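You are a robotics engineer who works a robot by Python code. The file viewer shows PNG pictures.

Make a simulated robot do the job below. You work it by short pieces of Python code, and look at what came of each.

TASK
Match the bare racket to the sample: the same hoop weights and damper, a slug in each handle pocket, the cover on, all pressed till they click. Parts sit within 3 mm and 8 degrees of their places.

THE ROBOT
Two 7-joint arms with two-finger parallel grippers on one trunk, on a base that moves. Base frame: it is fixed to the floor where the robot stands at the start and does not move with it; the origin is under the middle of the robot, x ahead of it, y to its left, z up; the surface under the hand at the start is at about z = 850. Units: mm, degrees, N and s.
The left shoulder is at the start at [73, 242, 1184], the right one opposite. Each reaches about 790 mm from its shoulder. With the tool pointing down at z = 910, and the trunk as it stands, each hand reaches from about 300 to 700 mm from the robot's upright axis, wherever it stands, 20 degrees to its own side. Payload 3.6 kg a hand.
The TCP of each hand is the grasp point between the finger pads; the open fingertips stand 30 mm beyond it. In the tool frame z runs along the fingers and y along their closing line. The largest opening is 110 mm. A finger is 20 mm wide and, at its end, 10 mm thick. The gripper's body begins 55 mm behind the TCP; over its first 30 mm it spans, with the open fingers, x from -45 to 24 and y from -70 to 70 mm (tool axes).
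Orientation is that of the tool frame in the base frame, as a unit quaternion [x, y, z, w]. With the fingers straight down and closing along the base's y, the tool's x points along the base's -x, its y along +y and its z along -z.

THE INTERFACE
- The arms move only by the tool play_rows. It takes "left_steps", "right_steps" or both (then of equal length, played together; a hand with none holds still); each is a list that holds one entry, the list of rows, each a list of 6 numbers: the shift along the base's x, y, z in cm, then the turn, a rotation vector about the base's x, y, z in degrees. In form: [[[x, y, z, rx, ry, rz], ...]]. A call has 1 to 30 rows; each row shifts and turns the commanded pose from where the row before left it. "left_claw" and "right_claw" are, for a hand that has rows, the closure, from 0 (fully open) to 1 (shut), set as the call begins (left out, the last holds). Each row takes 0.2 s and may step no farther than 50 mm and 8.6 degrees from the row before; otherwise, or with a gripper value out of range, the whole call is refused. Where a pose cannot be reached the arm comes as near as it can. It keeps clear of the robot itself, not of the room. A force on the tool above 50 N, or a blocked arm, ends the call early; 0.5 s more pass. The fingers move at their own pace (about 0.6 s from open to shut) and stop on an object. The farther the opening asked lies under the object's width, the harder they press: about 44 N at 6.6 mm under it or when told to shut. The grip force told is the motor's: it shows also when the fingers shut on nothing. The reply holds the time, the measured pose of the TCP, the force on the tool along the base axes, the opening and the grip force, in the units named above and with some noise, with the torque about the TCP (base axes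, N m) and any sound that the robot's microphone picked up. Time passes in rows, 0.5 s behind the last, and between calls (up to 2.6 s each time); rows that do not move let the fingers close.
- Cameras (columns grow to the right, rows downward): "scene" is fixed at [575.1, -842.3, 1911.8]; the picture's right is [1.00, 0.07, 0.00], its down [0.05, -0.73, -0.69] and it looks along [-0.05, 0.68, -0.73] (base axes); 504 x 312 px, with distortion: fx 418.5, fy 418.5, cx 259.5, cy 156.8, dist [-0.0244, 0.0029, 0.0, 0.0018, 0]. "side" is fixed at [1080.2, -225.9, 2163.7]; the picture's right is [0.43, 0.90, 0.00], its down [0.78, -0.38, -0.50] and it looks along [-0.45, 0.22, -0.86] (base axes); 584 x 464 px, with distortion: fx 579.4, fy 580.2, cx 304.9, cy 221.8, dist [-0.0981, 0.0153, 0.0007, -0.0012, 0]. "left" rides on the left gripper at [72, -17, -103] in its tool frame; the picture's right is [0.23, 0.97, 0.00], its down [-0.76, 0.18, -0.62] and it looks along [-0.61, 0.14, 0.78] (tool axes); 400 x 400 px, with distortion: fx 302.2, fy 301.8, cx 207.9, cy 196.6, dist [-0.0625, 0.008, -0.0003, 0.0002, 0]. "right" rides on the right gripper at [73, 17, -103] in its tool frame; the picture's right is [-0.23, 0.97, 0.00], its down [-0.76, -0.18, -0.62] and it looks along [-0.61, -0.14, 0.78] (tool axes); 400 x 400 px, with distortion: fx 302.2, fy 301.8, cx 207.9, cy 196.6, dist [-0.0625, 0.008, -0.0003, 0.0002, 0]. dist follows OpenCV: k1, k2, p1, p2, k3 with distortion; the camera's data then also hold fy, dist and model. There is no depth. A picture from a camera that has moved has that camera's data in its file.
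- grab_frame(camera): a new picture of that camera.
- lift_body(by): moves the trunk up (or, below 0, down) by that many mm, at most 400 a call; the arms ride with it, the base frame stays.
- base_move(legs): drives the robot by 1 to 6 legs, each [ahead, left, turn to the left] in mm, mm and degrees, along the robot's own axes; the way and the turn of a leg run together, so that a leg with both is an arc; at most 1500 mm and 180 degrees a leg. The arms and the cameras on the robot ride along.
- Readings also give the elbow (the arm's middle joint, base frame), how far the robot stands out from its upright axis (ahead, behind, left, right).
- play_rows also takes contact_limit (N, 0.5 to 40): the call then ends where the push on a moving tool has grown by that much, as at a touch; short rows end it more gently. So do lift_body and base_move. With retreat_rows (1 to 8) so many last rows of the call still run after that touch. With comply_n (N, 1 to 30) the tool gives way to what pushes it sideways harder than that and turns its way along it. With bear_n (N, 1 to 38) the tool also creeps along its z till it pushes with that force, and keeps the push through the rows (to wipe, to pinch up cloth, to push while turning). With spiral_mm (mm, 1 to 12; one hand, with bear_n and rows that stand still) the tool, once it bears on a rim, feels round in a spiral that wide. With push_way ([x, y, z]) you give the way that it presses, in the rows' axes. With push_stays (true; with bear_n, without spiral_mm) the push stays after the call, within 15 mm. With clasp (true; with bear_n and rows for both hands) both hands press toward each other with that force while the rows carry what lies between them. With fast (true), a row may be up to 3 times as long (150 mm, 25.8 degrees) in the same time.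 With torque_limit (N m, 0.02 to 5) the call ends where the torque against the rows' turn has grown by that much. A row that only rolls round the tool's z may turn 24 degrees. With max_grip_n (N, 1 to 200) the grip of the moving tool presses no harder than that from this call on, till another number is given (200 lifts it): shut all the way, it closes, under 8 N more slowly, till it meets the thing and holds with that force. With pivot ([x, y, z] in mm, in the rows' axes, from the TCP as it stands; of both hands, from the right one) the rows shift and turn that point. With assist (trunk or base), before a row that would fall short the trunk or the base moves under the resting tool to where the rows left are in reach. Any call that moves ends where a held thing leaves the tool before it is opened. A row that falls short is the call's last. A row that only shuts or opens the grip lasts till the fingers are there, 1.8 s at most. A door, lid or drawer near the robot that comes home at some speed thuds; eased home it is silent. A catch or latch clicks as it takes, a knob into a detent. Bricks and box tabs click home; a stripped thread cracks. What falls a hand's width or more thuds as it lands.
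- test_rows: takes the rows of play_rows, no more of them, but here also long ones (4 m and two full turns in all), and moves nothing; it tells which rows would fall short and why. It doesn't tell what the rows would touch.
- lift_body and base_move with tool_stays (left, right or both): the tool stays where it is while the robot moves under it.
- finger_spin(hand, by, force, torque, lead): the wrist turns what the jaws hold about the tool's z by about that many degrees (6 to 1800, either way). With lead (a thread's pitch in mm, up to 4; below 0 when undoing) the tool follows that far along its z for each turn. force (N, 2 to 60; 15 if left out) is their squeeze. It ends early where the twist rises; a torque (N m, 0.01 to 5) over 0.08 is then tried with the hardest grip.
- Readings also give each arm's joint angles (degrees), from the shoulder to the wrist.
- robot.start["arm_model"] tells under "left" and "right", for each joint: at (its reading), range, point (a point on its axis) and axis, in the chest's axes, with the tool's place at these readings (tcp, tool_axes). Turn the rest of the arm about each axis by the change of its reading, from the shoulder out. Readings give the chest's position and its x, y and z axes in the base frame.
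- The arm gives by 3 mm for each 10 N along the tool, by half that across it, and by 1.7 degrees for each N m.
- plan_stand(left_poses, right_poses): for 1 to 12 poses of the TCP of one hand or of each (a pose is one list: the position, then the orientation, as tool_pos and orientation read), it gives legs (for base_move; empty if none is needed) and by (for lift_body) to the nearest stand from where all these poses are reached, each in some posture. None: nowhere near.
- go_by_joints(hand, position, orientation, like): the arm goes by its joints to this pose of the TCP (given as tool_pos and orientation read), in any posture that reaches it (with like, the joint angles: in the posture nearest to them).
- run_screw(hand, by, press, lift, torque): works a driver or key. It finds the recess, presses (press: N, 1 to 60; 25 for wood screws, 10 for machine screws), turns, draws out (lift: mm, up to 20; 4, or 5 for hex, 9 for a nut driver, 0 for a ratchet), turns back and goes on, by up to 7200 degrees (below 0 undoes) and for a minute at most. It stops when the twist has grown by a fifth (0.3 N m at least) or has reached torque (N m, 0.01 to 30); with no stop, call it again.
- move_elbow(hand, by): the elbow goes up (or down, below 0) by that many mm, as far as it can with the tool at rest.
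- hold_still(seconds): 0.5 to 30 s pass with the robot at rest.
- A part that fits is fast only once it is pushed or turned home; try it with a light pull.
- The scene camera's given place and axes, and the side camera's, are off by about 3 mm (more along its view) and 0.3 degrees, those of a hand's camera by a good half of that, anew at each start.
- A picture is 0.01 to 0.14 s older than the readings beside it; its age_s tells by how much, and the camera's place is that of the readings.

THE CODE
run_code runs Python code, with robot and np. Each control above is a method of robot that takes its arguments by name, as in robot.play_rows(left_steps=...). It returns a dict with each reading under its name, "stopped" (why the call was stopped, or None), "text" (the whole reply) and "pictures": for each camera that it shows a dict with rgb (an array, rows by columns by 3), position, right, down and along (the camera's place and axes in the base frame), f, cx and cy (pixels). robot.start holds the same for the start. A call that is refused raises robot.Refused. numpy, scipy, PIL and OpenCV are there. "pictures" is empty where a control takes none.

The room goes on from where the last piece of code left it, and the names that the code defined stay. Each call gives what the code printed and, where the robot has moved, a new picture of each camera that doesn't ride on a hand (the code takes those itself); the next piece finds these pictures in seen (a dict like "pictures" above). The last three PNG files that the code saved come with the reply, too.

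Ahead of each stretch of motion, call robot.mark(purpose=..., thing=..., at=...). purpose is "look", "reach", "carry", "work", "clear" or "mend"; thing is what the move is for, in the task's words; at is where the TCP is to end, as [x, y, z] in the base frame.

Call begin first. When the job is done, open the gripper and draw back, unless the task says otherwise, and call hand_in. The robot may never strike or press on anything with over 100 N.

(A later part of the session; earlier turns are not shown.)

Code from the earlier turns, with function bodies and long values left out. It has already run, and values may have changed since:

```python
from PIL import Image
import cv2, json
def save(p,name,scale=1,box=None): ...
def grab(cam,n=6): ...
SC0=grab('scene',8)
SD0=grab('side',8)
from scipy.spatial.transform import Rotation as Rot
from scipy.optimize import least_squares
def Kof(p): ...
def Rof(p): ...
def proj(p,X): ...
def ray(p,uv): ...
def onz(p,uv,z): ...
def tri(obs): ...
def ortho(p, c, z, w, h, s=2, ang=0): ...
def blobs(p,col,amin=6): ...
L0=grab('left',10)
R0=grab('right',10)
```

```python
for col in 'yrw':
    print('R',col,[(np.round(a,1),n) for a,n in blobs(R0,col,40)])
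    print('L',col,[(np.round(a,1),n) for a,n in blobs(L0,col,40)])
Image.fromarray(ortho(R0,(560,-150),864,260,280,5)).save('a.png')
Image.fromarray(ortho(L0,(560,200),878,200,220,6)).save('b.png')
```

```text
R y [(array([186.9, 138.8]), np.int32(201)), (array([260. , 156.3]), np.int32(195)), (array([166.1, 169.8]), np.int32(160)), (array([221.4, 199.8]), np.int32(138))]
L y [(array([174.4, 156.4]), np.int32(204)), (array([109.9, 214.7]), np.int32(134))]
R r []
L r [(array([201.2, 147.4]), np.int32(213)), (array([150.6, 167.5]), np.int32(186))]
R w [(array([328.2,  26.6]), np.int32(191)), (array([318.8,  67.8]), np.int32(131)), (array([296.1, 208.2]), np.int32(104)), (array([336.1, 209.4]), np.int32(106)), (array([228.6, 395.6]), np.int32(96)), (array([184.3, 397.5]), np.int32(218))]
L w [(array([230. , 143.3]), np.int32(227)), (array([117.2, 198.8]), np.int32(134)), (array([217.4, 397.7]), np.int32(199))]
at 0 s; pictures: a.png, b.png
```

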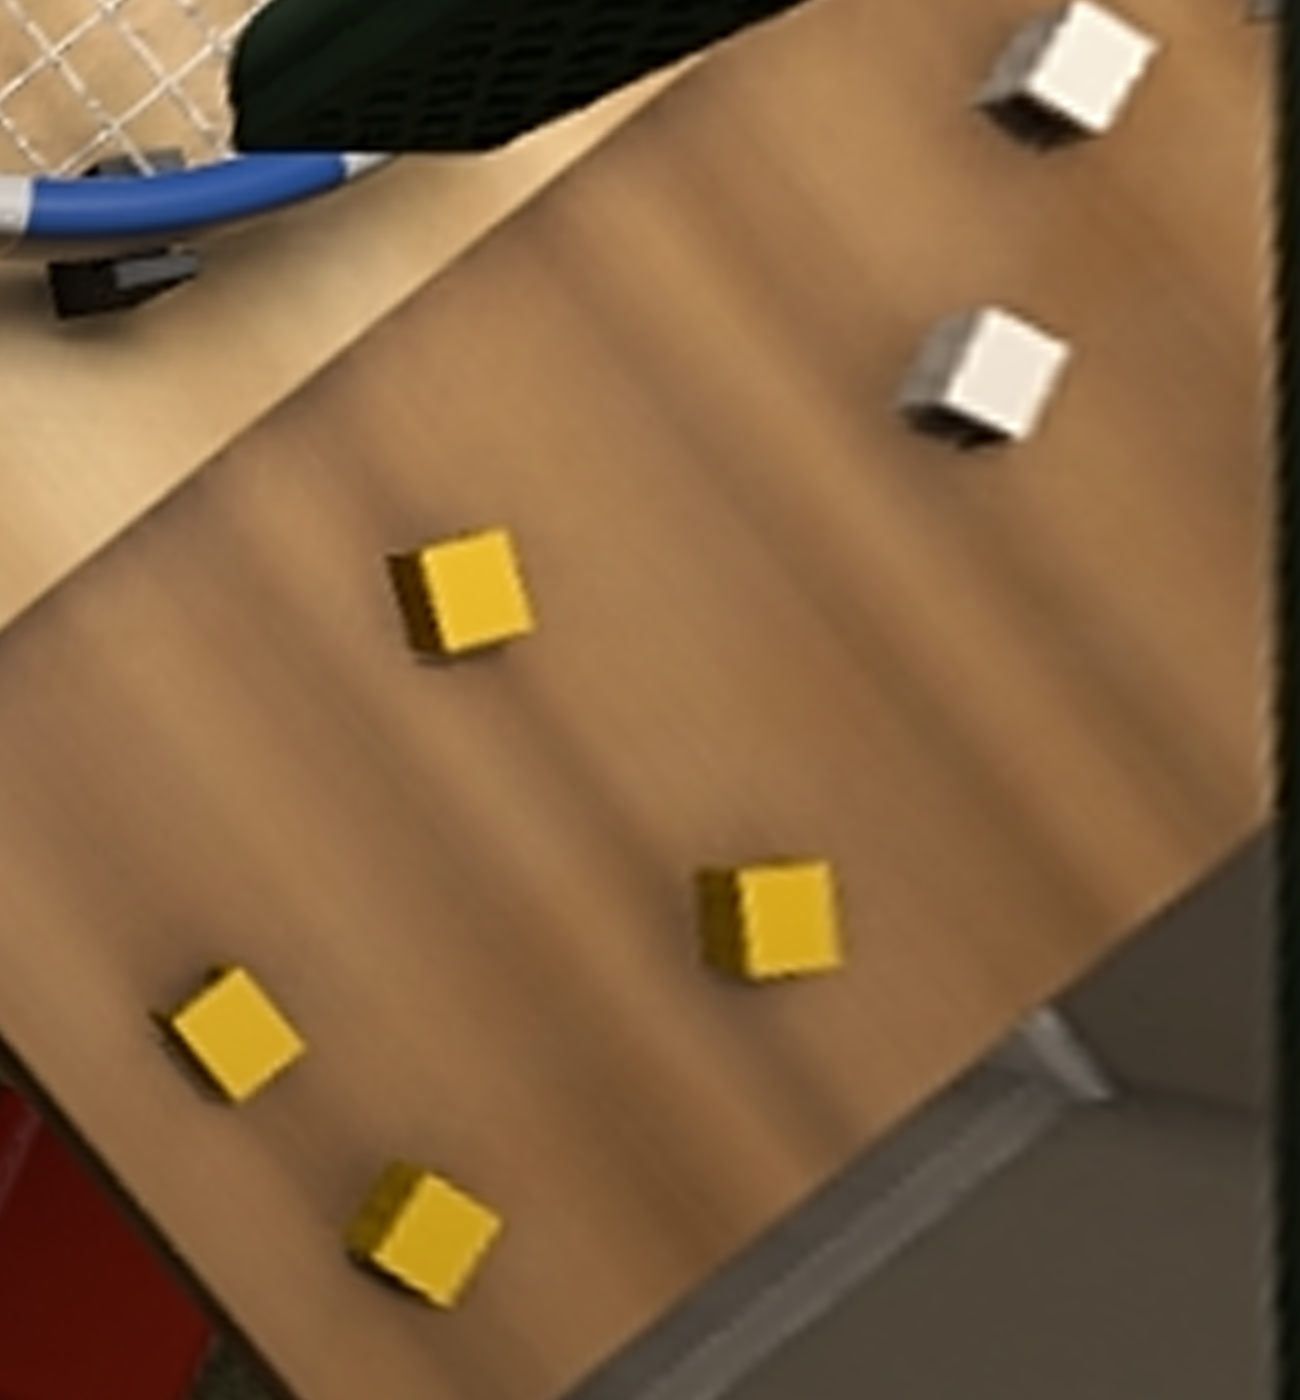

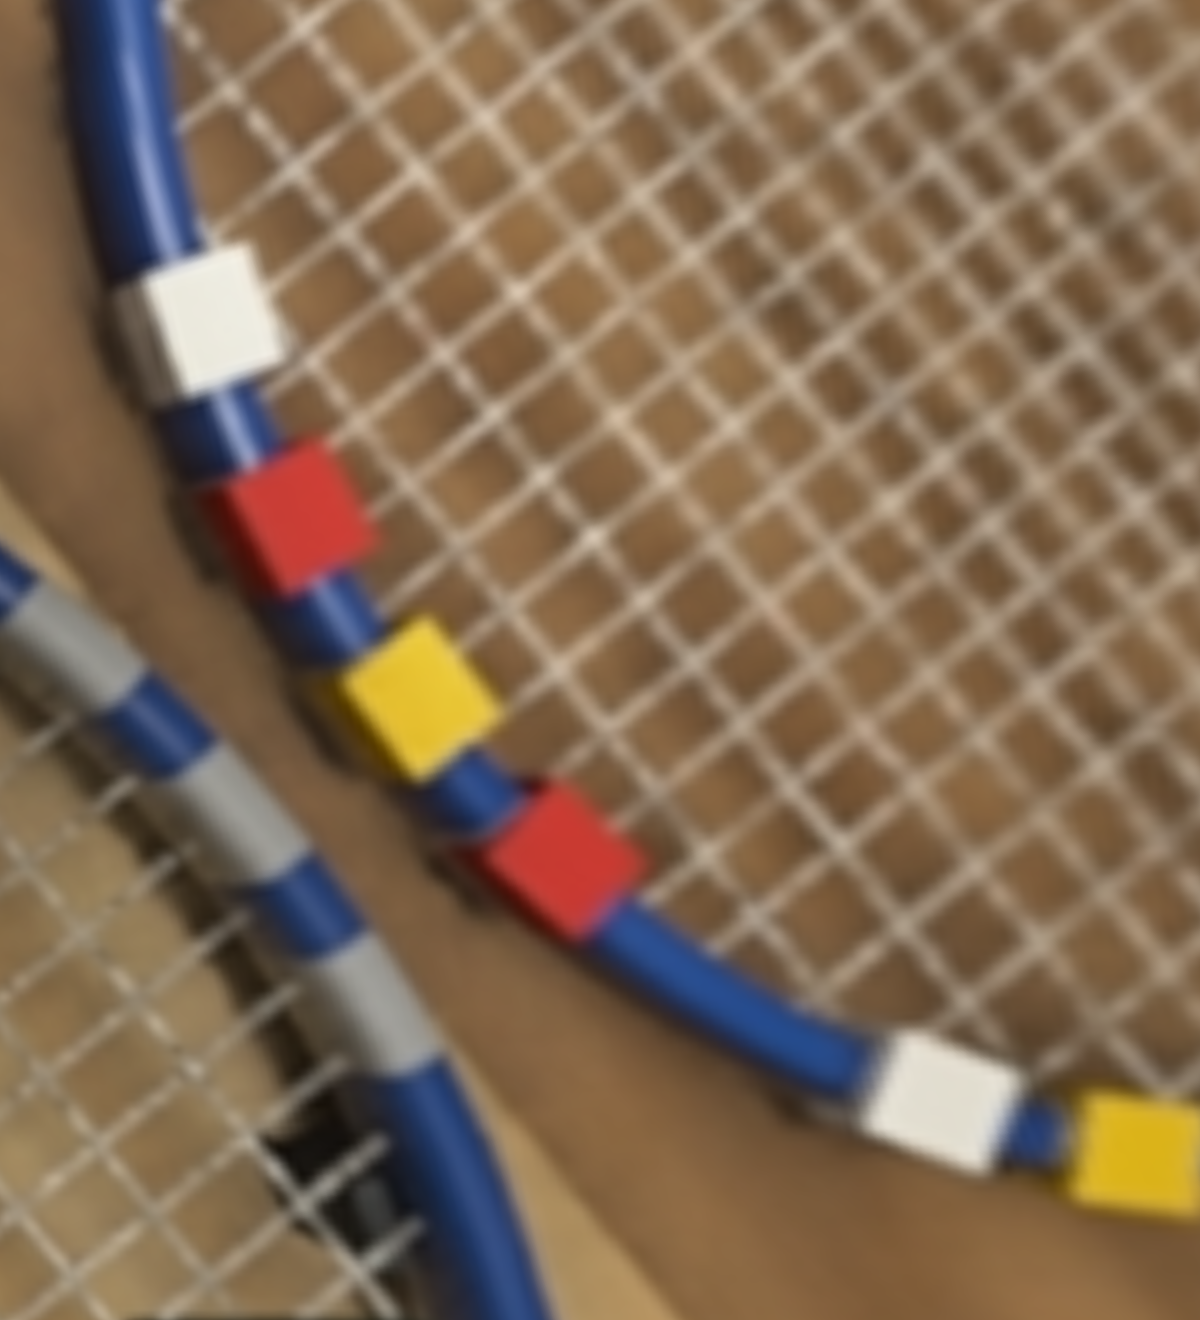

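```python
from scipy.ndimage import map_coordinates
def samp(img,uv,order=3):
    uv=np.asarray(uv); return np.stack([map_coordinates(img[...,c].astype(float),[uv[...,1],uv[...,0]],order=order,mode='nearest') for c in range(3)],-1)
def samp2(img,uv):
    m=np.asarray(uv,np.float32); return cv2.remap(img.astype(np.float32),m[...,0],m[...,1],cv2.INTER_CUBIC,borderMode=cv2.BORDER_REPLICATE)
def rect_pts(x,y,z,yaw,L,W,n=5,fr=.6):
    a=np.radians(yaw); e=np.array([np.cos(a),np.sin(a),0]); f=np.array([-np.sin(a),np.cos(a),0]); c=np.array([x,y,z])
    s=np.linspace(-fr,fr,n)[:,None]
    P=np.concatenate([c+e*L/2+s*f*W/2,c+f*W/2+s*e*L/2,c-e*L/2+s*f*W/2,c-f*W/2+s*e*L/2])
    N=np.repeat([e,f,-e,-f],n,0); T=np.repeat([f,e,f,e],n,0)
    return P,N,T
def edge_find(p,P,N,T,rng=2.5):
    uv=proj(p,P); t=proj(p,P+T*.5)-uv; t/=np.linalg.norm(t,axis=1)[:,None]
    n=np.c_[t[:,1],-t[:,0]]; n*=np.sign(((proj(p,P+N*.5)-uv)*n).sum(1))[:,None]
    s=np.arange(-rng,rng+.01,.125)
    pr=np.mean([samp2(p['rgb'],uv[:,None]+n[:,None]*s[None,:,None]+t[:,None]*o) for o in(-.4,0,.4)],0)
    g=np.linalg.norm(np.diff(pr,axis=1),axis=2)*8; sm=(s[1:]+s[:-1])/2
    out=[];st=[]
    for gi in g:
        k=np.argmax(gi*np.exp(-(sm/(1.5*rng))**2)); th=gi[k]*.6; a=k;b=k
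        while a>0 and gi[a-1]>th:a-=1
        while b<len(gi)-1 and gi[b+1]>th:b+=1
        w=gi[a:b+1]-th; out.append((w*sm[a:b+1]).sum()/max(w.sum(),1e-6)); st.append(gi[k])
    return uv+n*np.array(out)[:,None],n,np.array(st)
def fit_rect(p,x,y,z,yaw,L=20,W=18,free=True,rng=2.5,it=4,mask=None):
    v=np.array([x,y,yaw,L,W],float)
    for i in range(it):
        P,N,T=rect_pts(v[0],v[1],z,v[2],v[3],v[4]); E,n,st=edge_find(p,P,N,T,rng if i<2 else min(rng,2))
        m=np.ones(len(E)) if mask is None else np.repeat(mask,5)
        def res(w):
            r=((proj(p,rect_pts(w[0],w[1],z,w[2],w[3],w[4])[0])-E)*n).sum(1)*m
            return np.r_[r,(w[3]-L)*(.02 if free else 10),(w[4]-W)*(.02 if free else 10),(w[:2]-[x,y])*.01]
        s=least_squares(res,v,loss='soft_l1',f_scale=.3); v=s.x
    return v,np.sqrt(np.mean(s.fun[:20]**2)),(E,n,st)
def best_rect(p,x,y,z,rng=2.5):
    rs=[fit_rect(p,x,y,z,a,19,19,False,rng,3) for a in (0,22,45,67)]
    rs.sort(key=lambda r:-np.mean(r[2][2])/(1+r[1])); v=rs[0][0]
    v,e,E=fit_rect(p,v[0],v[1],z,v[2],19,19,True,2)
    if v[4]>v[3]: v=np.array([v[0],v[1],v[2]+90,v[4],v[3]])
    v[2]=(v[2]+90)%180-90
    return v,e
loose=dict(Y1=(199.6,297.8),Y2=(241.2,299.3),Y3=(189.5,318.4),Y4=(225.6,332.9),Y5=(310.9,374),Y6=(378.2,381),
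 R1=(361.4,355.6),R2=(396,366),R3=(352.9,377.3),W1=(302.4,325.8),W2=(275.5,330),W3=(321.7,340.9))
samp_uv=[(377.06,227.45),(368.84,237.22),(361.47,247.63),(356.91,260.05),(354.37,287.4),(357.49,300.74),(377.65,325.13),(392.54,331.63),(424.2,329.13),(436.43,322.02),(455.06,300.61),(460.44,288.37),(463.17,275.33),(464.02,262.14)]
for k,uv in loose.items():
    X=onz(SD0,uv,866); print(k,'side',*best_rect(SD0,X[0],X[1],866))
for uv in [(186.9,138.8),(260,156.3),(166.1,169.8),(221.4,199.8),(296.1,208.2),(336.1,209.4)]:
    X=onz(R0,uv,864); print('R',*best_rect(R0,X[0],X[1],864))
for uv in [(230,143.3),(201.2,147.4),(174.4,156.4),(150.6,167.5),(117.2,198.8),(109.9,214.7)]:
    X=onz(L0,uv,878); print('L',*best_rect(L0,X[0],X[1],878))
```

```text
Y1 side [ 478.11 -218.2   -50.45   21.11   18.  ] 0.06689455601386153
Y2 side [ 525.86 -128.9   -76.05   21.09   18.19] 0.04342184450097213
Y3 side [ 517.73 -259.21   56.14   21.23   17.98] 0.05294692263089548
Y4 side [ 588.2  -195.12  -84.5    21.14   18.1 ] 0.028624995163529243
Y5 side [760.87 -57.28 -34.09  20.84  17.31] 0.06869309766278717
Y6 side [842.83  72.05   1.57  21.35  17.74] 0.08580874218405404
R1 side [773.03  66.78 -16.36  20.97  16.49] 0.09851515275013753
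R2 side [828.25 126.75 -81.53  20.21  17.3 ] 0.11407007885705375
R3 side [809.63  24.69 -79.54  20.44  17.16] 0.08045804815324148
W1 side [649.27 -24.42  55.95  21.08  18.34] 0.07778985423007968
W2 side [631.66 -85.92  63.84  20.31  17.84] 0.019151280971176392
W3 side [701.92   0.05 -86.8   21.39  18.16] 0.051917471619231916
R [ 477.65 -216.93  -50.76   21.     17.74] 0.045534700038578214
R [ 525.17 -128.13  -74.88   20.8    17.86] 0.07924112837305215
R [ 517.38 -258.     57.58   20.8    17.6 ] 0.08728051606208023
R [ 587.84 -193.94  -84.12   20.78   17.83] 0.07633287011141948
R [631.23 -84.8   64.24  21.01  17.93] 0.07121097073855136
R [648.04 -23.16  58.62  21.33  17.91] 0.07492919946146329
L [496.04 256.87 -70.51  21.47  18.51] 0.1833534109735146
L [510.64 224.18 -62.51  21.29  18.35] 0.1586198495430412
L [530.42 193.6  -52.44  21.8   18.49] 0.04541416257678467
L [554.43 166.72 -44.16  22.16  18.21] 0.3304714008129843
L [617.27 126.4  -21.5   22.13  18.4 ] 0.06078404304675212
L [650.99 117.42  -8.17  22.13  18.13] 0.10967118957689383
at 0 s; pictures: none, as the robot has not moved
```

```python
def tf(n,t,z=0,a=38.):
    a=np.radians(a); return np.array([n*np.cos(a)-t*np.sin(a),n*np.sin(a)+t*np.cos(a),z])
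c=tf(365,-120)
Image.fromarray(ortho(SD0,c,903,320,420,3,38)).save('a.png')
A=ortho(L0,c,903,320,420,3,38);B=ortho(R0,c,903,320,420,3,38)
Image.fromarray(np.concatenate([A,B],1)).save('b.png')
Image.fromarray(np.concatenate([ortho(SC0,tf(400,380),905,340,340,3,38),ortho(SC0,tf(400,380),862,340,340,3,38)],1)).save('c.png')
```

```text
at 0 s; pictures: a.png, b.png
```

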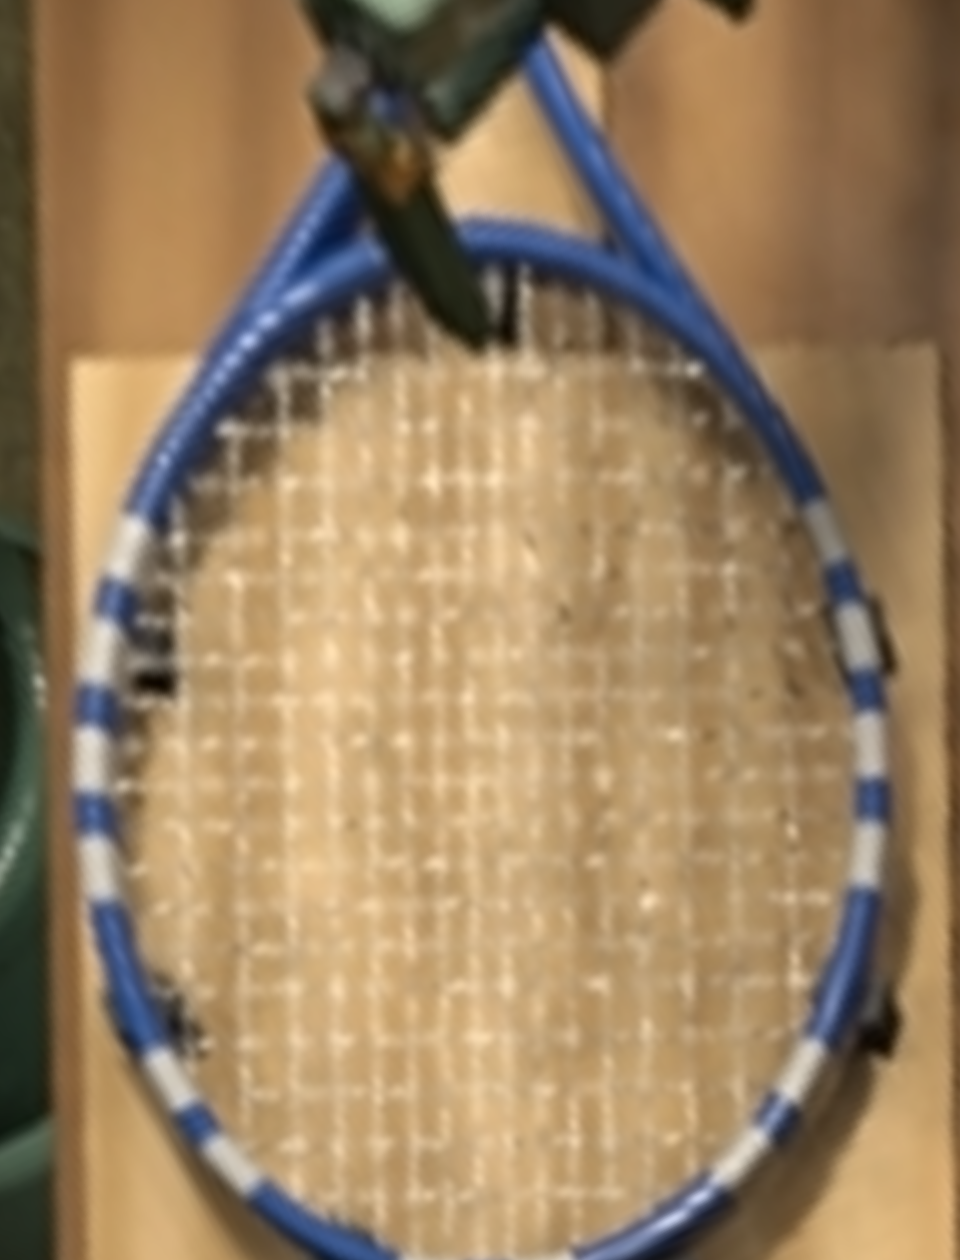

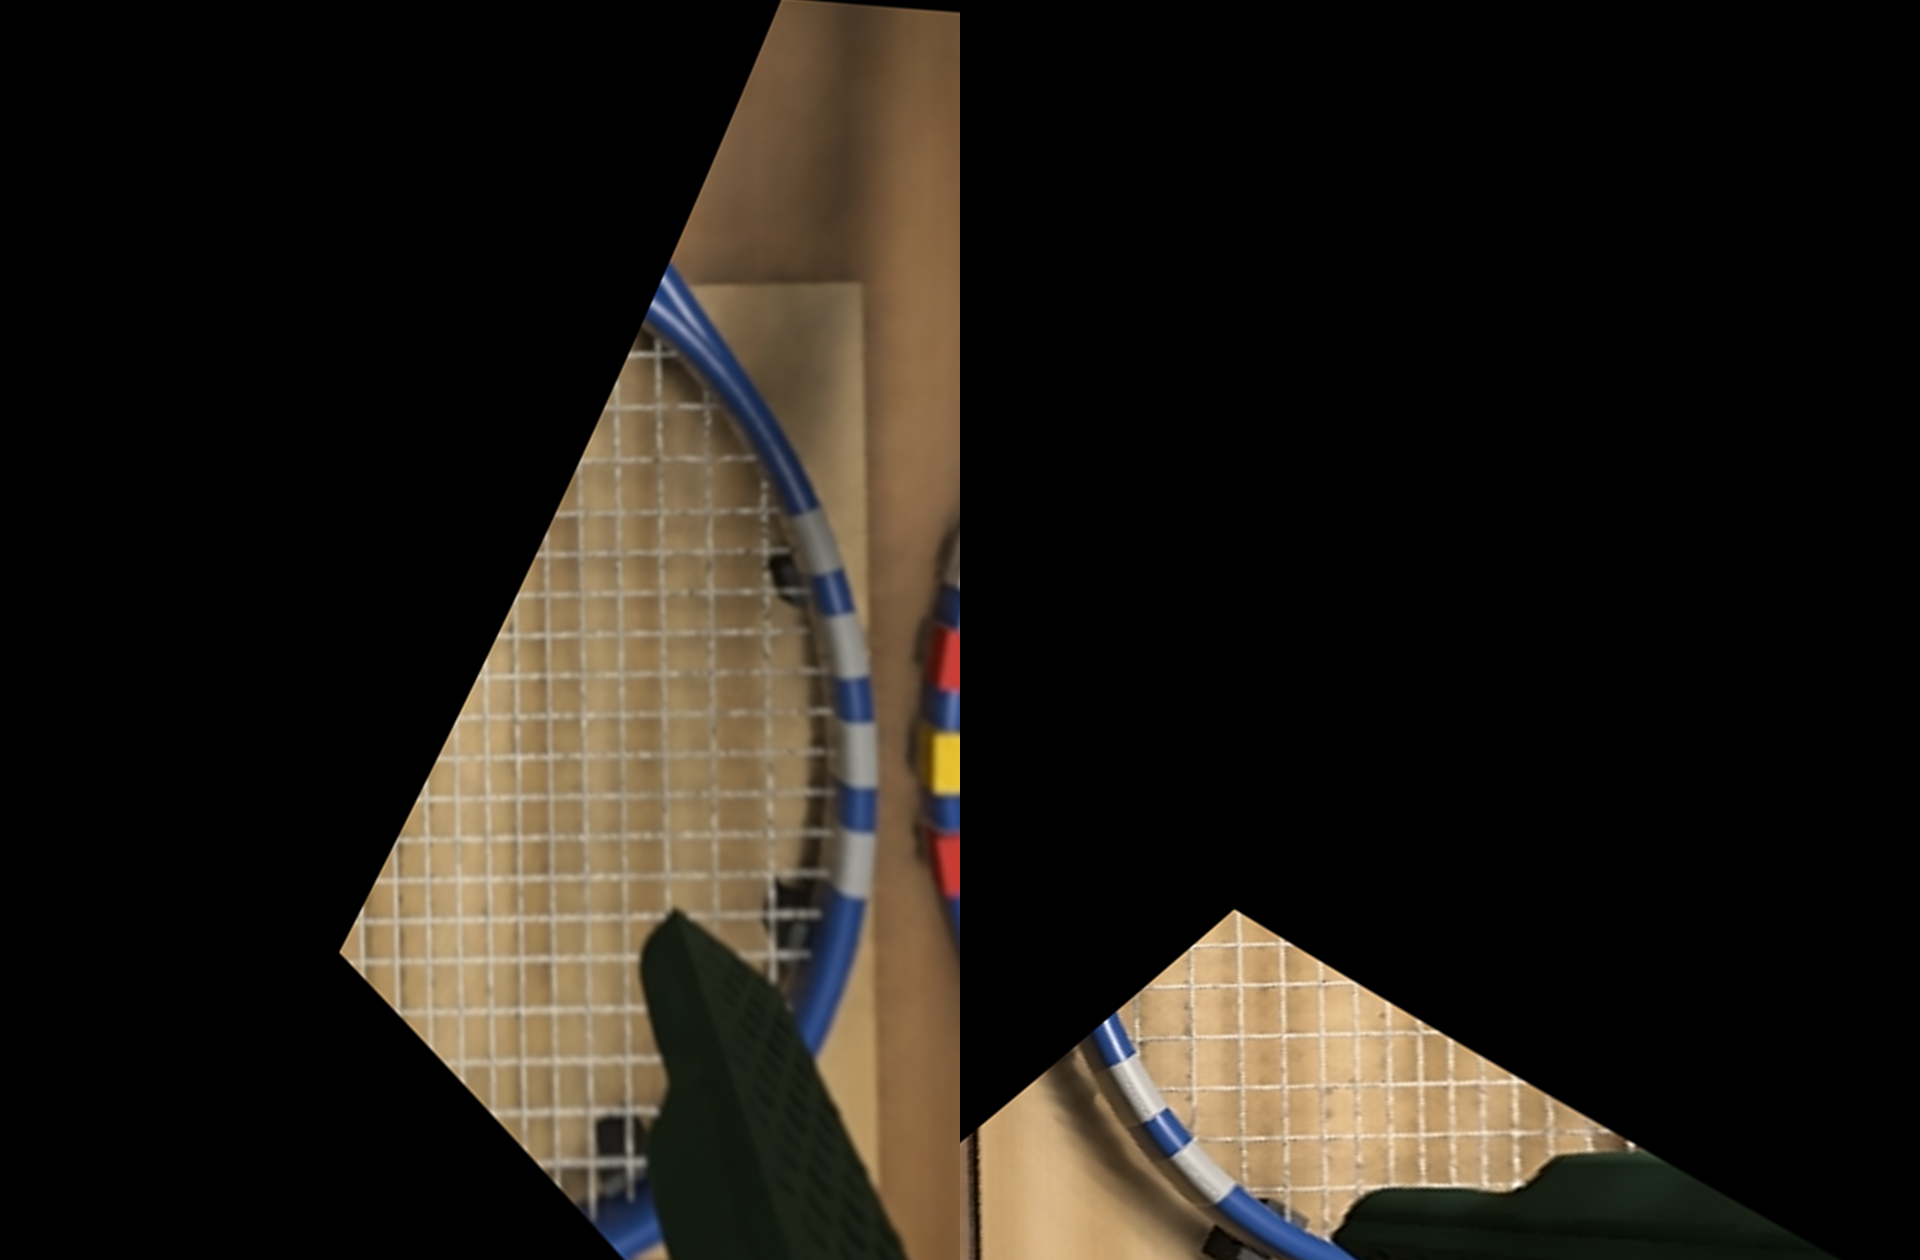

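View /workdir/runs/start0/c.png

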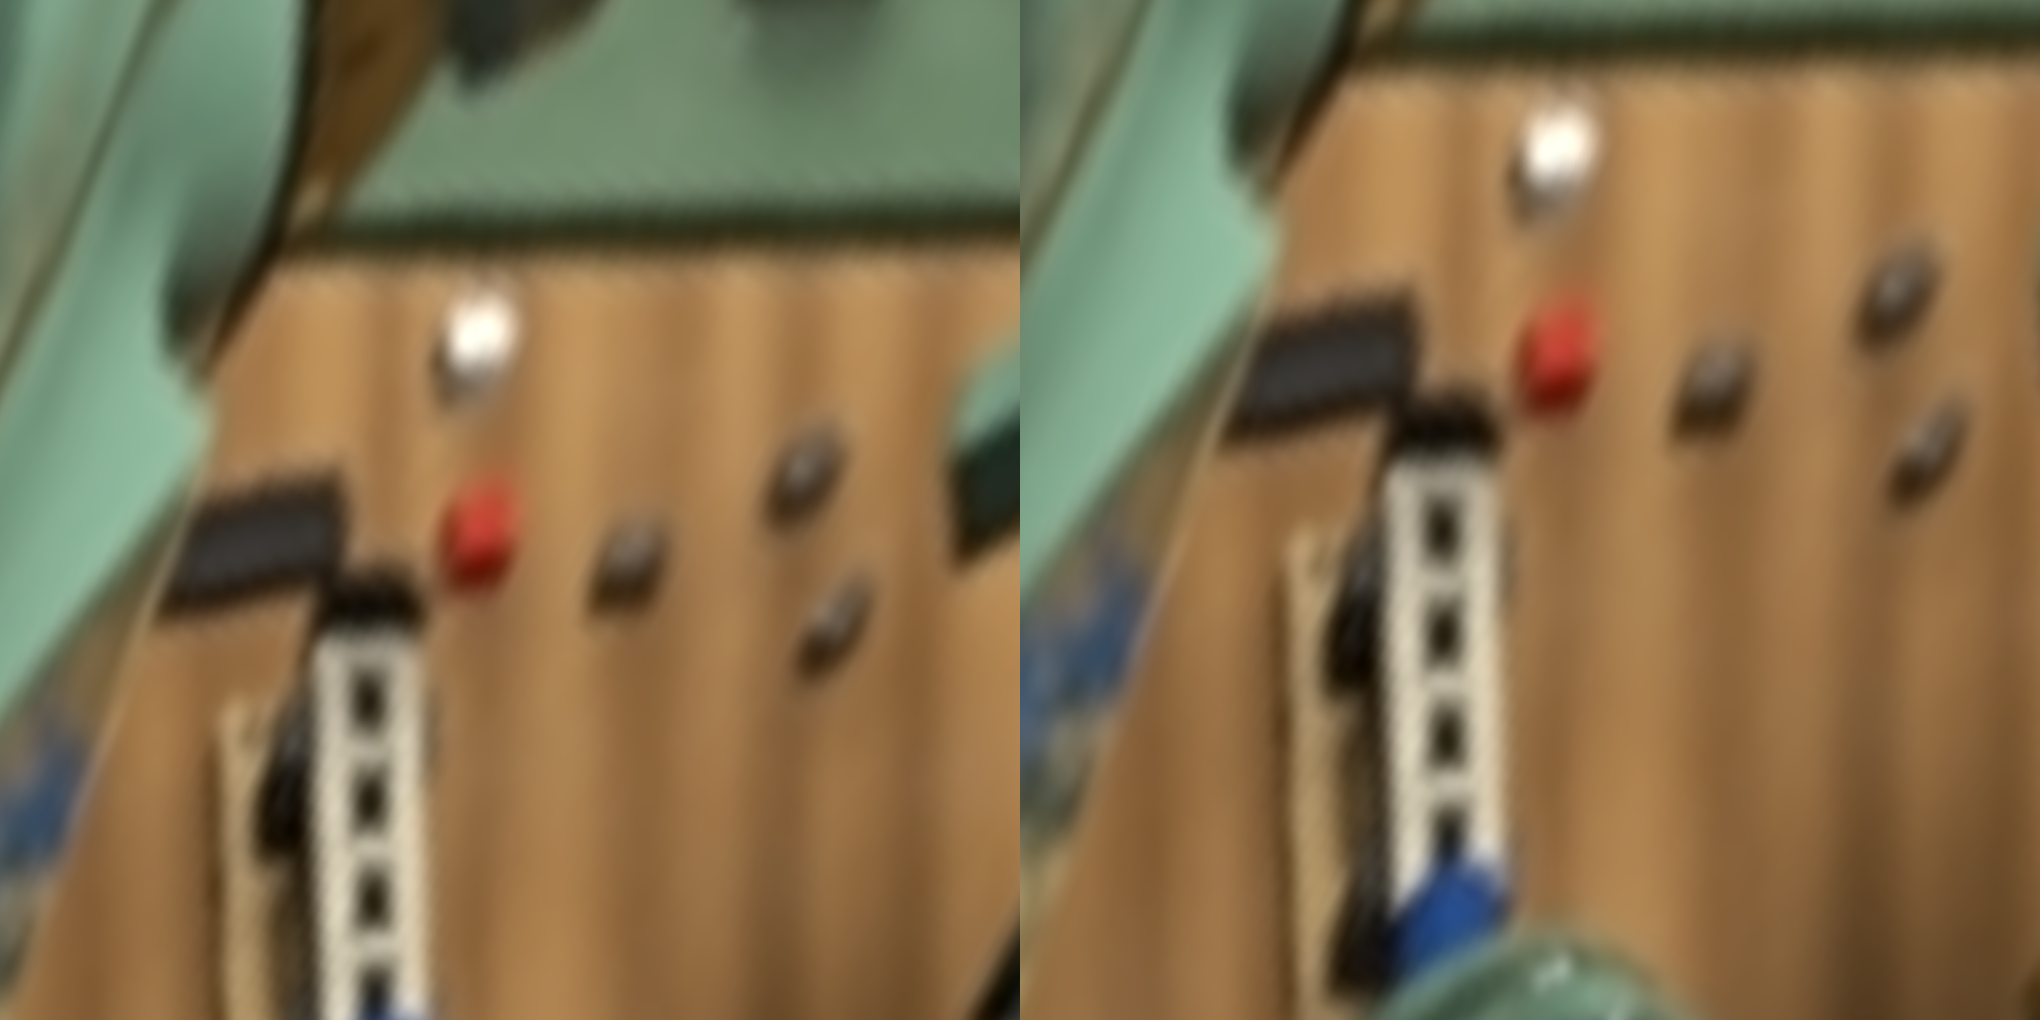

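```python
for i in range(4):
    r=robot.grab_frame(camera='right'); p=r['pictures']['right']; print(p['position'],np.round(p['along']*1000,1),np.round(p['right']*1000,1))
print(r['text'], r['taken'])
SW=[]
for uv in samp_uv:
    X=onz(SD0,uv,880); v,e=best_rect(SD0,X[0],X[1],880); SW.append(v); print(v,round(e,2))
SW=np.array(SW)
mid=(SW[:7,:2]+SW[::-1][:7,:2])/2; d=SW[::-1][:7,:2]-SW[:7,:2]
print(mid, np.linalg.norm(d,axis=1)/2, np.degrees(np.arctan2(d[:,1],d[:,0])))
print(np.linalg.norm(np.diff(SW[:,:2],axis=0),axis=1))
import inspect
print([m for m in dir(robot) if not m.startswith('_')])
```

```text
[ 303.9 -148.2 1216.1] [ 607.2 -141.8 -781.8] [226.9 973.9  -0.4]
[ 303.9 -148.2 1216.1] [ 607.2 -141.8 -781.8] [226.9 973.9  -0.4]
[ 303.9 -148.2 1216.1] [ 607.2 -141.8 -781.8] [226.9 973.9  -0.4]
[ 303.9 -148.2 1216.1] [ 607.2 -141.8 -781.8] [226.9 973.9  -0.4]
taken 
[499.23 258.67 -70.27  22.27  19.12] 0.08
[513.74 225.97 -58.68  21.6   18.05] 0.07
[533.79 195.3  -50.84  21.69  17.87] 0.06
[557.69 168.52 -42.16  21.43  17.36] 0.13
[621.28 128.18 -21.14  21.55  18.2 ] 0.06
[654.87 119.54  -7.4   21.24  18.24] 0.09
[729.1  131.33  28.71  21.56  18.44] 0.08
[758.44 155.01  49.56  21.41  18.19] 0.09
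[785.67 225.25  85.89  21.74  18.87] 0.05
[784.02 260.03 -81.21  21.95  18.82] 0.06
[756.65 329.9  -60.89  22.49  18.13] 0.18
[735.62 359.25 -48.92  21.74  17.99] 0.06
[710.04 385.61 -42.68  21.1   17.46] 0.35
[680.87 406.39 -31.98  21.31  18.86] 0.09
[[590.05 332.53]
 [611.89 305.79]
 [634.71 277.27]
 [657.17 249.21]
 [702.65 194.1 ]
 [720.27 172.4 ]
 [743.77 143.17]] [117.06 126.51 130.01 128.09 104.73  84.09  18.85] [39.12 39.12 39.09 39.04 39.01 38.95 38.91]
[35.78 36.64 35.89 75.31 34.69 75.16 37.7  75.33 34.82 75.03 36.11 36.74 35.81]
['Refused', 'start']
at 0 s; pictures: none, as the robot has not moved
```

```python
def Rtool(psi,tilt=0): 
    return Rot.from_euler('z',psi,degrees=True)*Rot.from_euler('y',-tilt,degrees=True)*Rot.from_quat([0,1,0,0])
def pose(p,psi): return [float(x) for x in p]+[float(x) for x in Rtool(psi).as_quat()]
MK0=[(247.7,-91.7,70.5),(239.3,-126.7,81),(235.7,-162.7,89),(237.7,-199,98),(261,-269,119),(282,-298,132),(348,-333,170),(386,-333,10),(452,-297,48),(472,-267,61),(494,-195,82),(496,-158,91),(491,-122,99),(481,-87,109)]
MK=[(tf(n,t,930),(a+38+90)%180-90) for n,t,a in MK0]
for p,a in MK: print(p,a)
parts=dict(Y1=(477.7,-217,-50.6),Y2=(525.2,-128.2,-75),Y3=(517.4,-258,57),Y4=(587.8,-194,-84.3),Y5=(760.5,-56.5,-34),Y6=(842.4,73,1.5),R1=(772.6,67.5,-16.4),R2=(828,127.5,-81.5),R3=(809.3,25.5,-79.5),W1=(648.4,-23.3,57.5),W2=(631.2,-85,64),W3=(701.5,1,-86.8),G=(708,-103,0),S4=(878,163,-20))
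for k,(x,y,a) in parts.items():
    r=robot.plan_stand(right_poses=[pose((x,y,883),a)]); print(k,{a:b for a,b in r.items() if a not in('pictures',)})
```

```text
[251.65  80.24 930.  ] -71.5
[266.58  47.49 930.  ] -61
[285.9  16.9 930. ] -53
[309.83 -10.47 930.  ] -44
[371.28 -51.29 930.  ] -23
[405.69 -61.21 930.  ] -10
[479.24 -48.16 930.  ] 28
[509.19 -24.76 930.  ] 48
[539.03  44.24 930.  ] 86
[536.32  80.19 930.  ] -81
[509.33 150.47 930.  ] -60
[488.13 180.86 930.  ] -51
[462.02 206.15 930.  ] -43
[432.6  227.58 930.  ] -33
Y1 {'stopped': None, 'text': 'legs: []\nby: 0.0', 'legs': [], 'by': 0.0}
Y2 {'stopped': None, 'text': 'legs: []\nby: 0.0', 'legs': [], 'by': 0.0}
Y3 {'stopped': None, 'text': 'legs: []\nby: 0.0', 'legs': [], 'by': 0.0}
Y4 {'stopped': None, 'text': 'legs: []\nby: -100.0', 'legs': [], 'by': -100.0}
Y5 {'stopped': None, 'text': 'legs: [[150.0, -75.0, 0.0], [0.0, 0.0, 30.0]]\nby: 0.0', 'legs': [[150.0, -75.0, 0.0], [0.0, 0.0, 30.0]], 'by': 0.0}
Y6 {'stopped': None, 'text': 'legs: [[225.0, -150.0, 0.0], [0.0, 0.0, 60.0]]\nby: 0.0', 'legs': [[225.0, -150.0, 0.0], [0.0, 0.0, 60.0]], 'by': 0.0}
R1 {'stopped': None, 'text': 'legs: [[75.0, 0.0, 0.0], [0.0, 0.0, 60.0]]\nby: 0.0', 'legs': [[75.0, 0.0, 0.0], [0.0, 0.0, 60.0]], 'by': 0.0}
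R2 {'stopped': None, 'text': 'legs: [[150.0, -75.0, 0.0], [0.0, 0.0, 90.0]]\nby: 0.0', 'legs': [[150.0, -75.0, 0.0], [0.0, 0.0, 90.0]], 'by': 0.0}
R3 {'stopped': None, 'text': 'legs: [[150.0, -75.0, 0.0], [0.0, 0.0, 60.0]]\nby: 0.0', 'legs': [[150.0, -75.0, 0.0], [0.0, 0.0, 60.0]], 'by': 0.0}
W1 {'stopped': None, 'text': 'legs: [[75.0, 75.0, 0.0], [0.0, 0.0, 15.0]]\nby: 0.0', 'legs': [[75.0, 75.0, 0.0], [0.0, 0.0, 15.0]], 'by': 0.0}
W2 {'stopped': None, 'text': 'legs: [[150.0, -75.0, 0.0]]\nby: 0.0', 'legs': [[150.0, -75.0, 0.0]], 'by': 0.0}
W3 {'stopped': None, 'text': 'legs: [[75.0, 75.0, 0.0], [0.0, 0.0, 30.0]]\nby: 0.0', 'legs': [[75.0, 75.0, 0.0], [0.0, 0.0, 30.0]], 'by': 0.0}
G {'stopped': None, 'text': 'legs: [[150.0, -75.0, 0.0], [0.0, 0.0, 15.0]]\nby: 0.0', 'legs': [[150.0, -75.0, 0.0], [0.0, 0.0, 15.0]], 'by': 0.0}
S4 {'stopped': None, 'text': 'legs: [[225.0, -150.0, 0.0], [0.0, 0.0, 90.0]]\nby: 0.0', 'legs': [[225.0, -150.0, 0.0], [0.0, 0.0, 90.0]], 'by': 0.0}
at 0 s; pictures: scene, side
```

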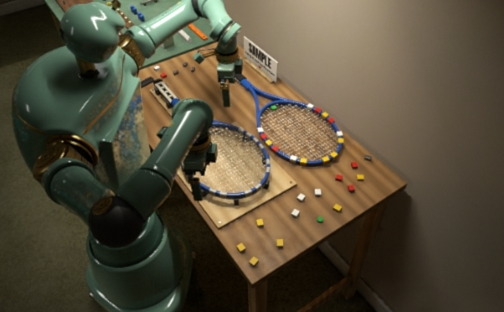

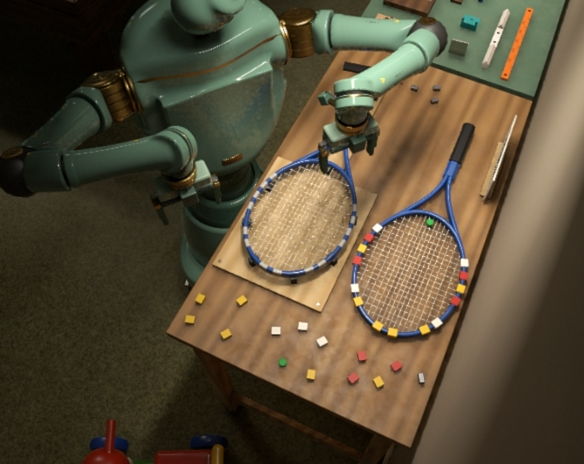

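```python
AM=robot.start['arm_model']
def fk(hand,q):
    m=AM[hand]; R=np.eye(3); t=np.zeros(3); pts=[];axs=[]
    for i in range(7):
        a=np.array(m['axis'][i]); a=a/np.linalg.norm(a); p=np.array(m['point'][i])
        pts.append(R@p+t); axs.append(R@a)
        Ri=Rot.from_rotvec(a*np.radians(q[i]-m['at'][i])).as_matrix()
        t=R@(p-Ri@p)+t; R=R@Ri
    return R@np.array(m['tcp'])+t, R@np.array(m['tool_axes']).T, np.array(pts), np.array(axs)
S=robot.start
C0=np.array(S['chest position']); A0=np.array(S['chest axes']).T
for h in('left','right'):
    p,R,pts,ax=fk(h,S[h+'_joint angles']); print(h,A0@p+C0,S[h+'_tool_pos']); print(pts@A0.T+C0)
def rows_to(p0,psi0,p1,psi1): return [list(map(float,np.r_[(np.array(p1)-p0)/10,0,0,psi1-psi0]))]
pr=np.array(S['right_tool_pos'])
for k in ['Y4','W2','W1','W3','G']:
    x,y,a=parts[k]
    r=robot.test_rows(right_steps=[rows_to(pr,0,(x,y,883),a)]); print(k,r['text'])
for p,a in MK:
    r=robot.test_rows(right_steps=[rows_to(pr,0,p,a)]); print(p,a,r['text'])
```

```text
left [ 402.32  207.71 1103.7 ] [400.8, 207.2, 1104.3]
[[  74.32  174.6  1183.33]
 [  74.32  242.6  1183.33]
 [ 130.35  315.52 1200.37]
 [ 282.75  467.48 1247.81]
 [ 338.62  391.29 1268.25]
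 [ 402.13  207.8  1293.72]
 [ 402.19  207.8  1238.71]]
right [ 378.02 -163.81 1111.58] [377.7, -164.2, 1111.7]
[[  74.32 -172.8  1183.33]
 [  74.32 -240.8  1183.33]
 [ 133.58 -306.63 1213.51]
 [ 291.56 -439.73 1290.34]
 [ 337.15 -355.23 1301.59]
 [ 378.24 -163.74 1301.55]
 [ 378.17 -163.76 1246.55]]
Y4 every row is in reach
W2 right hand would fall short: row 1 (row 1: joint 7 at its end (1 is at the shoulder); short by 180.0 mm and 33.0 degrees; another posture of the arm reaches the last pose; with assist the robot looks for a place from which the rows are in reach)
W1 right hand would fall short: row 1 (row 1: joint 7 at its end (1 is at the shoulder); short by 182.0 mm and 28.0 degrees; the last pose is in reach with the trunk moved by -50.0 mm; with assist the robot looks for a place from which the rows are in reach)
W3 right hand would fall short: row 1 (row 1: the arm is stretched; short by 87.0 mm and 17.0 degrees; the last pose is in reach with the trunk moved by -200.0 mm; with assist the robot looks for a place from which the rows are in reach)
G right hand would fall short: row 1 (row 1: joint 7 at its end (1 is at the shoulder); short by 88.0 mm and 0.0 degrees; the last pose is in reach with the trunk moved by -150.0 mm; with assist the robot looks for a place from which the rows are in reach)
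[251.65  80.24 930.  ] -71.5 right hand would fall short: row 1 (row 1: the arm would meet the robot's body; short by 29.0 mm and 6.0 degrees; another posture of the arm reaches the last pose; with assist the robot looks for a place from which the rows are in reach)
[266.58  47.49 930.  ] -61 every row is in reach
[285.9  16.9 930. ] -53 every row is in reach
[309.83 -10.47 930.  ] -44 every row is in reach
[371.28 -51.29 930.  ] -23 every row is in reach
[405.69 -61.21 930.  ] -10 every row is in reach
[479.24 -48.16 930.  ] 28 every row is in reach
[509.19 -24.76 930.  ] 48 right hand would fall short: row 1 (row 1: joint 7 at its end (1 is at the shoulder); short by 34.0 mm and 7.0 degrees; another posture of the arm reaches the last pose; with assist the robot looks for a place from which the rows are in reach)
[539.03  44.24 930.  ] 86 right hand would fall short: row 1 (row 1: joint 7 at its end (1 is at the shoulder); short by 162.0 mm and 43.0 degrees; another posture of the arm reaches the last pose; with assist the robot looks for a place from which the rows are in reach)
[536.32  80.19 930.  ] -81 every row is in reach
[509.33 150.47 930.  ] -60 every row is in reach
[488.13 180.86 930.  ] -51 right hand would fall short: row 1 (row 1: joint 2 at its end (1 is at the shoulder); short by 20.0 mm and 2.0 degrees; the last pose is in reach with the trunk moved by -300.0 mm; with assist the robot looks for a place from which the rows are in reach)
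[462.02 206.15 930.  ] -43 right hand would fall short: row 1 (row 1: the arm would meet the other arm; short by 122.0 mm and 13.0 degrees; no clear posture reaches the last pose from here; it does with the base 0.0 mm ahead and 100.0 to the left; it does with the tool turned by [30.0, 1.0, 0.0] degrees about the base axes; with assist the robot looks for a place from which the rows are in reach)
[432.6  227.58 930.  ] -33 right hand would fall short: row 1 (row 1: the arm would meet the other arm; short by 160.0 mm and 12.0 degrees; no clear posture reaches the last pose from here; it does with the base 71.0 mm ahead and 71.0 to the left and the trunk moved by -150.0; with assist the robot looks for a place from which the rows are in reach)
at 0 s; pictures: scene, side
```

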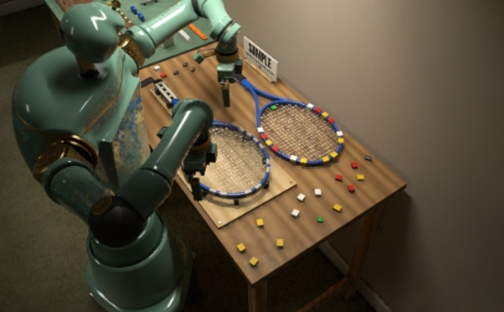

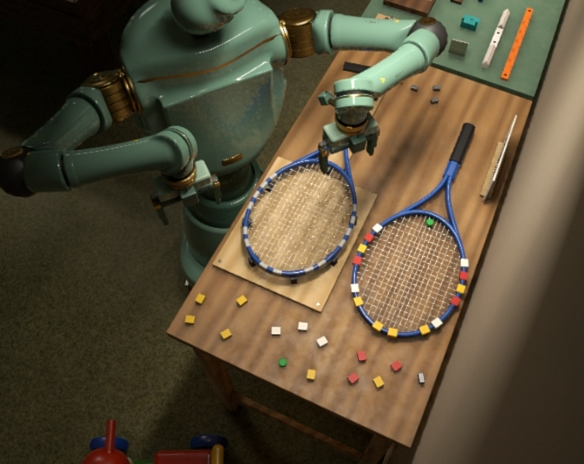

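```python
def wrapR(a,hi=20): return (a-hi)%180+hi-180
def nt(x,y,a=38.):
    a=np.radians(a); return np.array([x*np.cos(a)+y*np.sin(a),-x*np.sin(a)+y*np.cos(a)])
def pp(k,hi=30): x,y,a=parts[k]; return pose((x,y,883),wrapR(a,hi))
def pm(i,hi=30): return pose(MK[i][0],wrapR(MK[i][1],hi))
sets={'all':[pp(k) for k in['S4','Y6','R2','R3','W1','G']]+[pm(i) for i in(1,9,11,13)],
'all3':[pp(k) for k in['S4','Y6','R2','R3','W1','G']]+[pm(i) for i in(3,9,11,13)],
'nonear':[pp(k) for k in['S4','Y6','R2','R3','W1','G']]+[pm(i) for i in(9,11,13)],
'noS4':[pp(k) for k in['Y6','R2','R3','W1','G']]+[pm(i) for i in(1,9,11,13)],
'S4':[pp('S4')]}
for k,s in sets.items():
    r=robot.plan_stand(right_poses=s); print(k,r['text'], nt(*r['legs'][0][:2]) if r.get('legs') else None)
def bright(p,g=.5): return (255*(p['rgb']/255.)**g).astype(np.uint8)
save(bright(SC0),'a.png',4,(60,150,400,312)); save(bright(SD0),'b.png',3.5,(130,170,450,464))
```

```text
all legs: [[225.0, -225.0, 0.0], [0.0, 0.0, 90.0]]
by: 0.0 [  38.78 -315.83]
all3 legs: [[225.0, -300.0, 0.0], [0.0, 0.0, 90.0]]
by: -100.0 [  -7.4  -374.93]
nonear legs: [[225.0, -150.0, 0.0], [0.0, 0.0, 60.0]]
by: 0.0 [  84.95 -256.73]
noS4 legs: [[225.0, -225.0, 0.0], [0.0, 0.0, 90.0]]
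by: 0.0 [  38.78 -315.83]
S4 legs: [[225.0, -150.0, 0.0], [0.0, 0.0, 90.0]]
by: 0.0 [  84.95 -256.73]
at 0 s; pictures: scene, side, a.png, b.png
```

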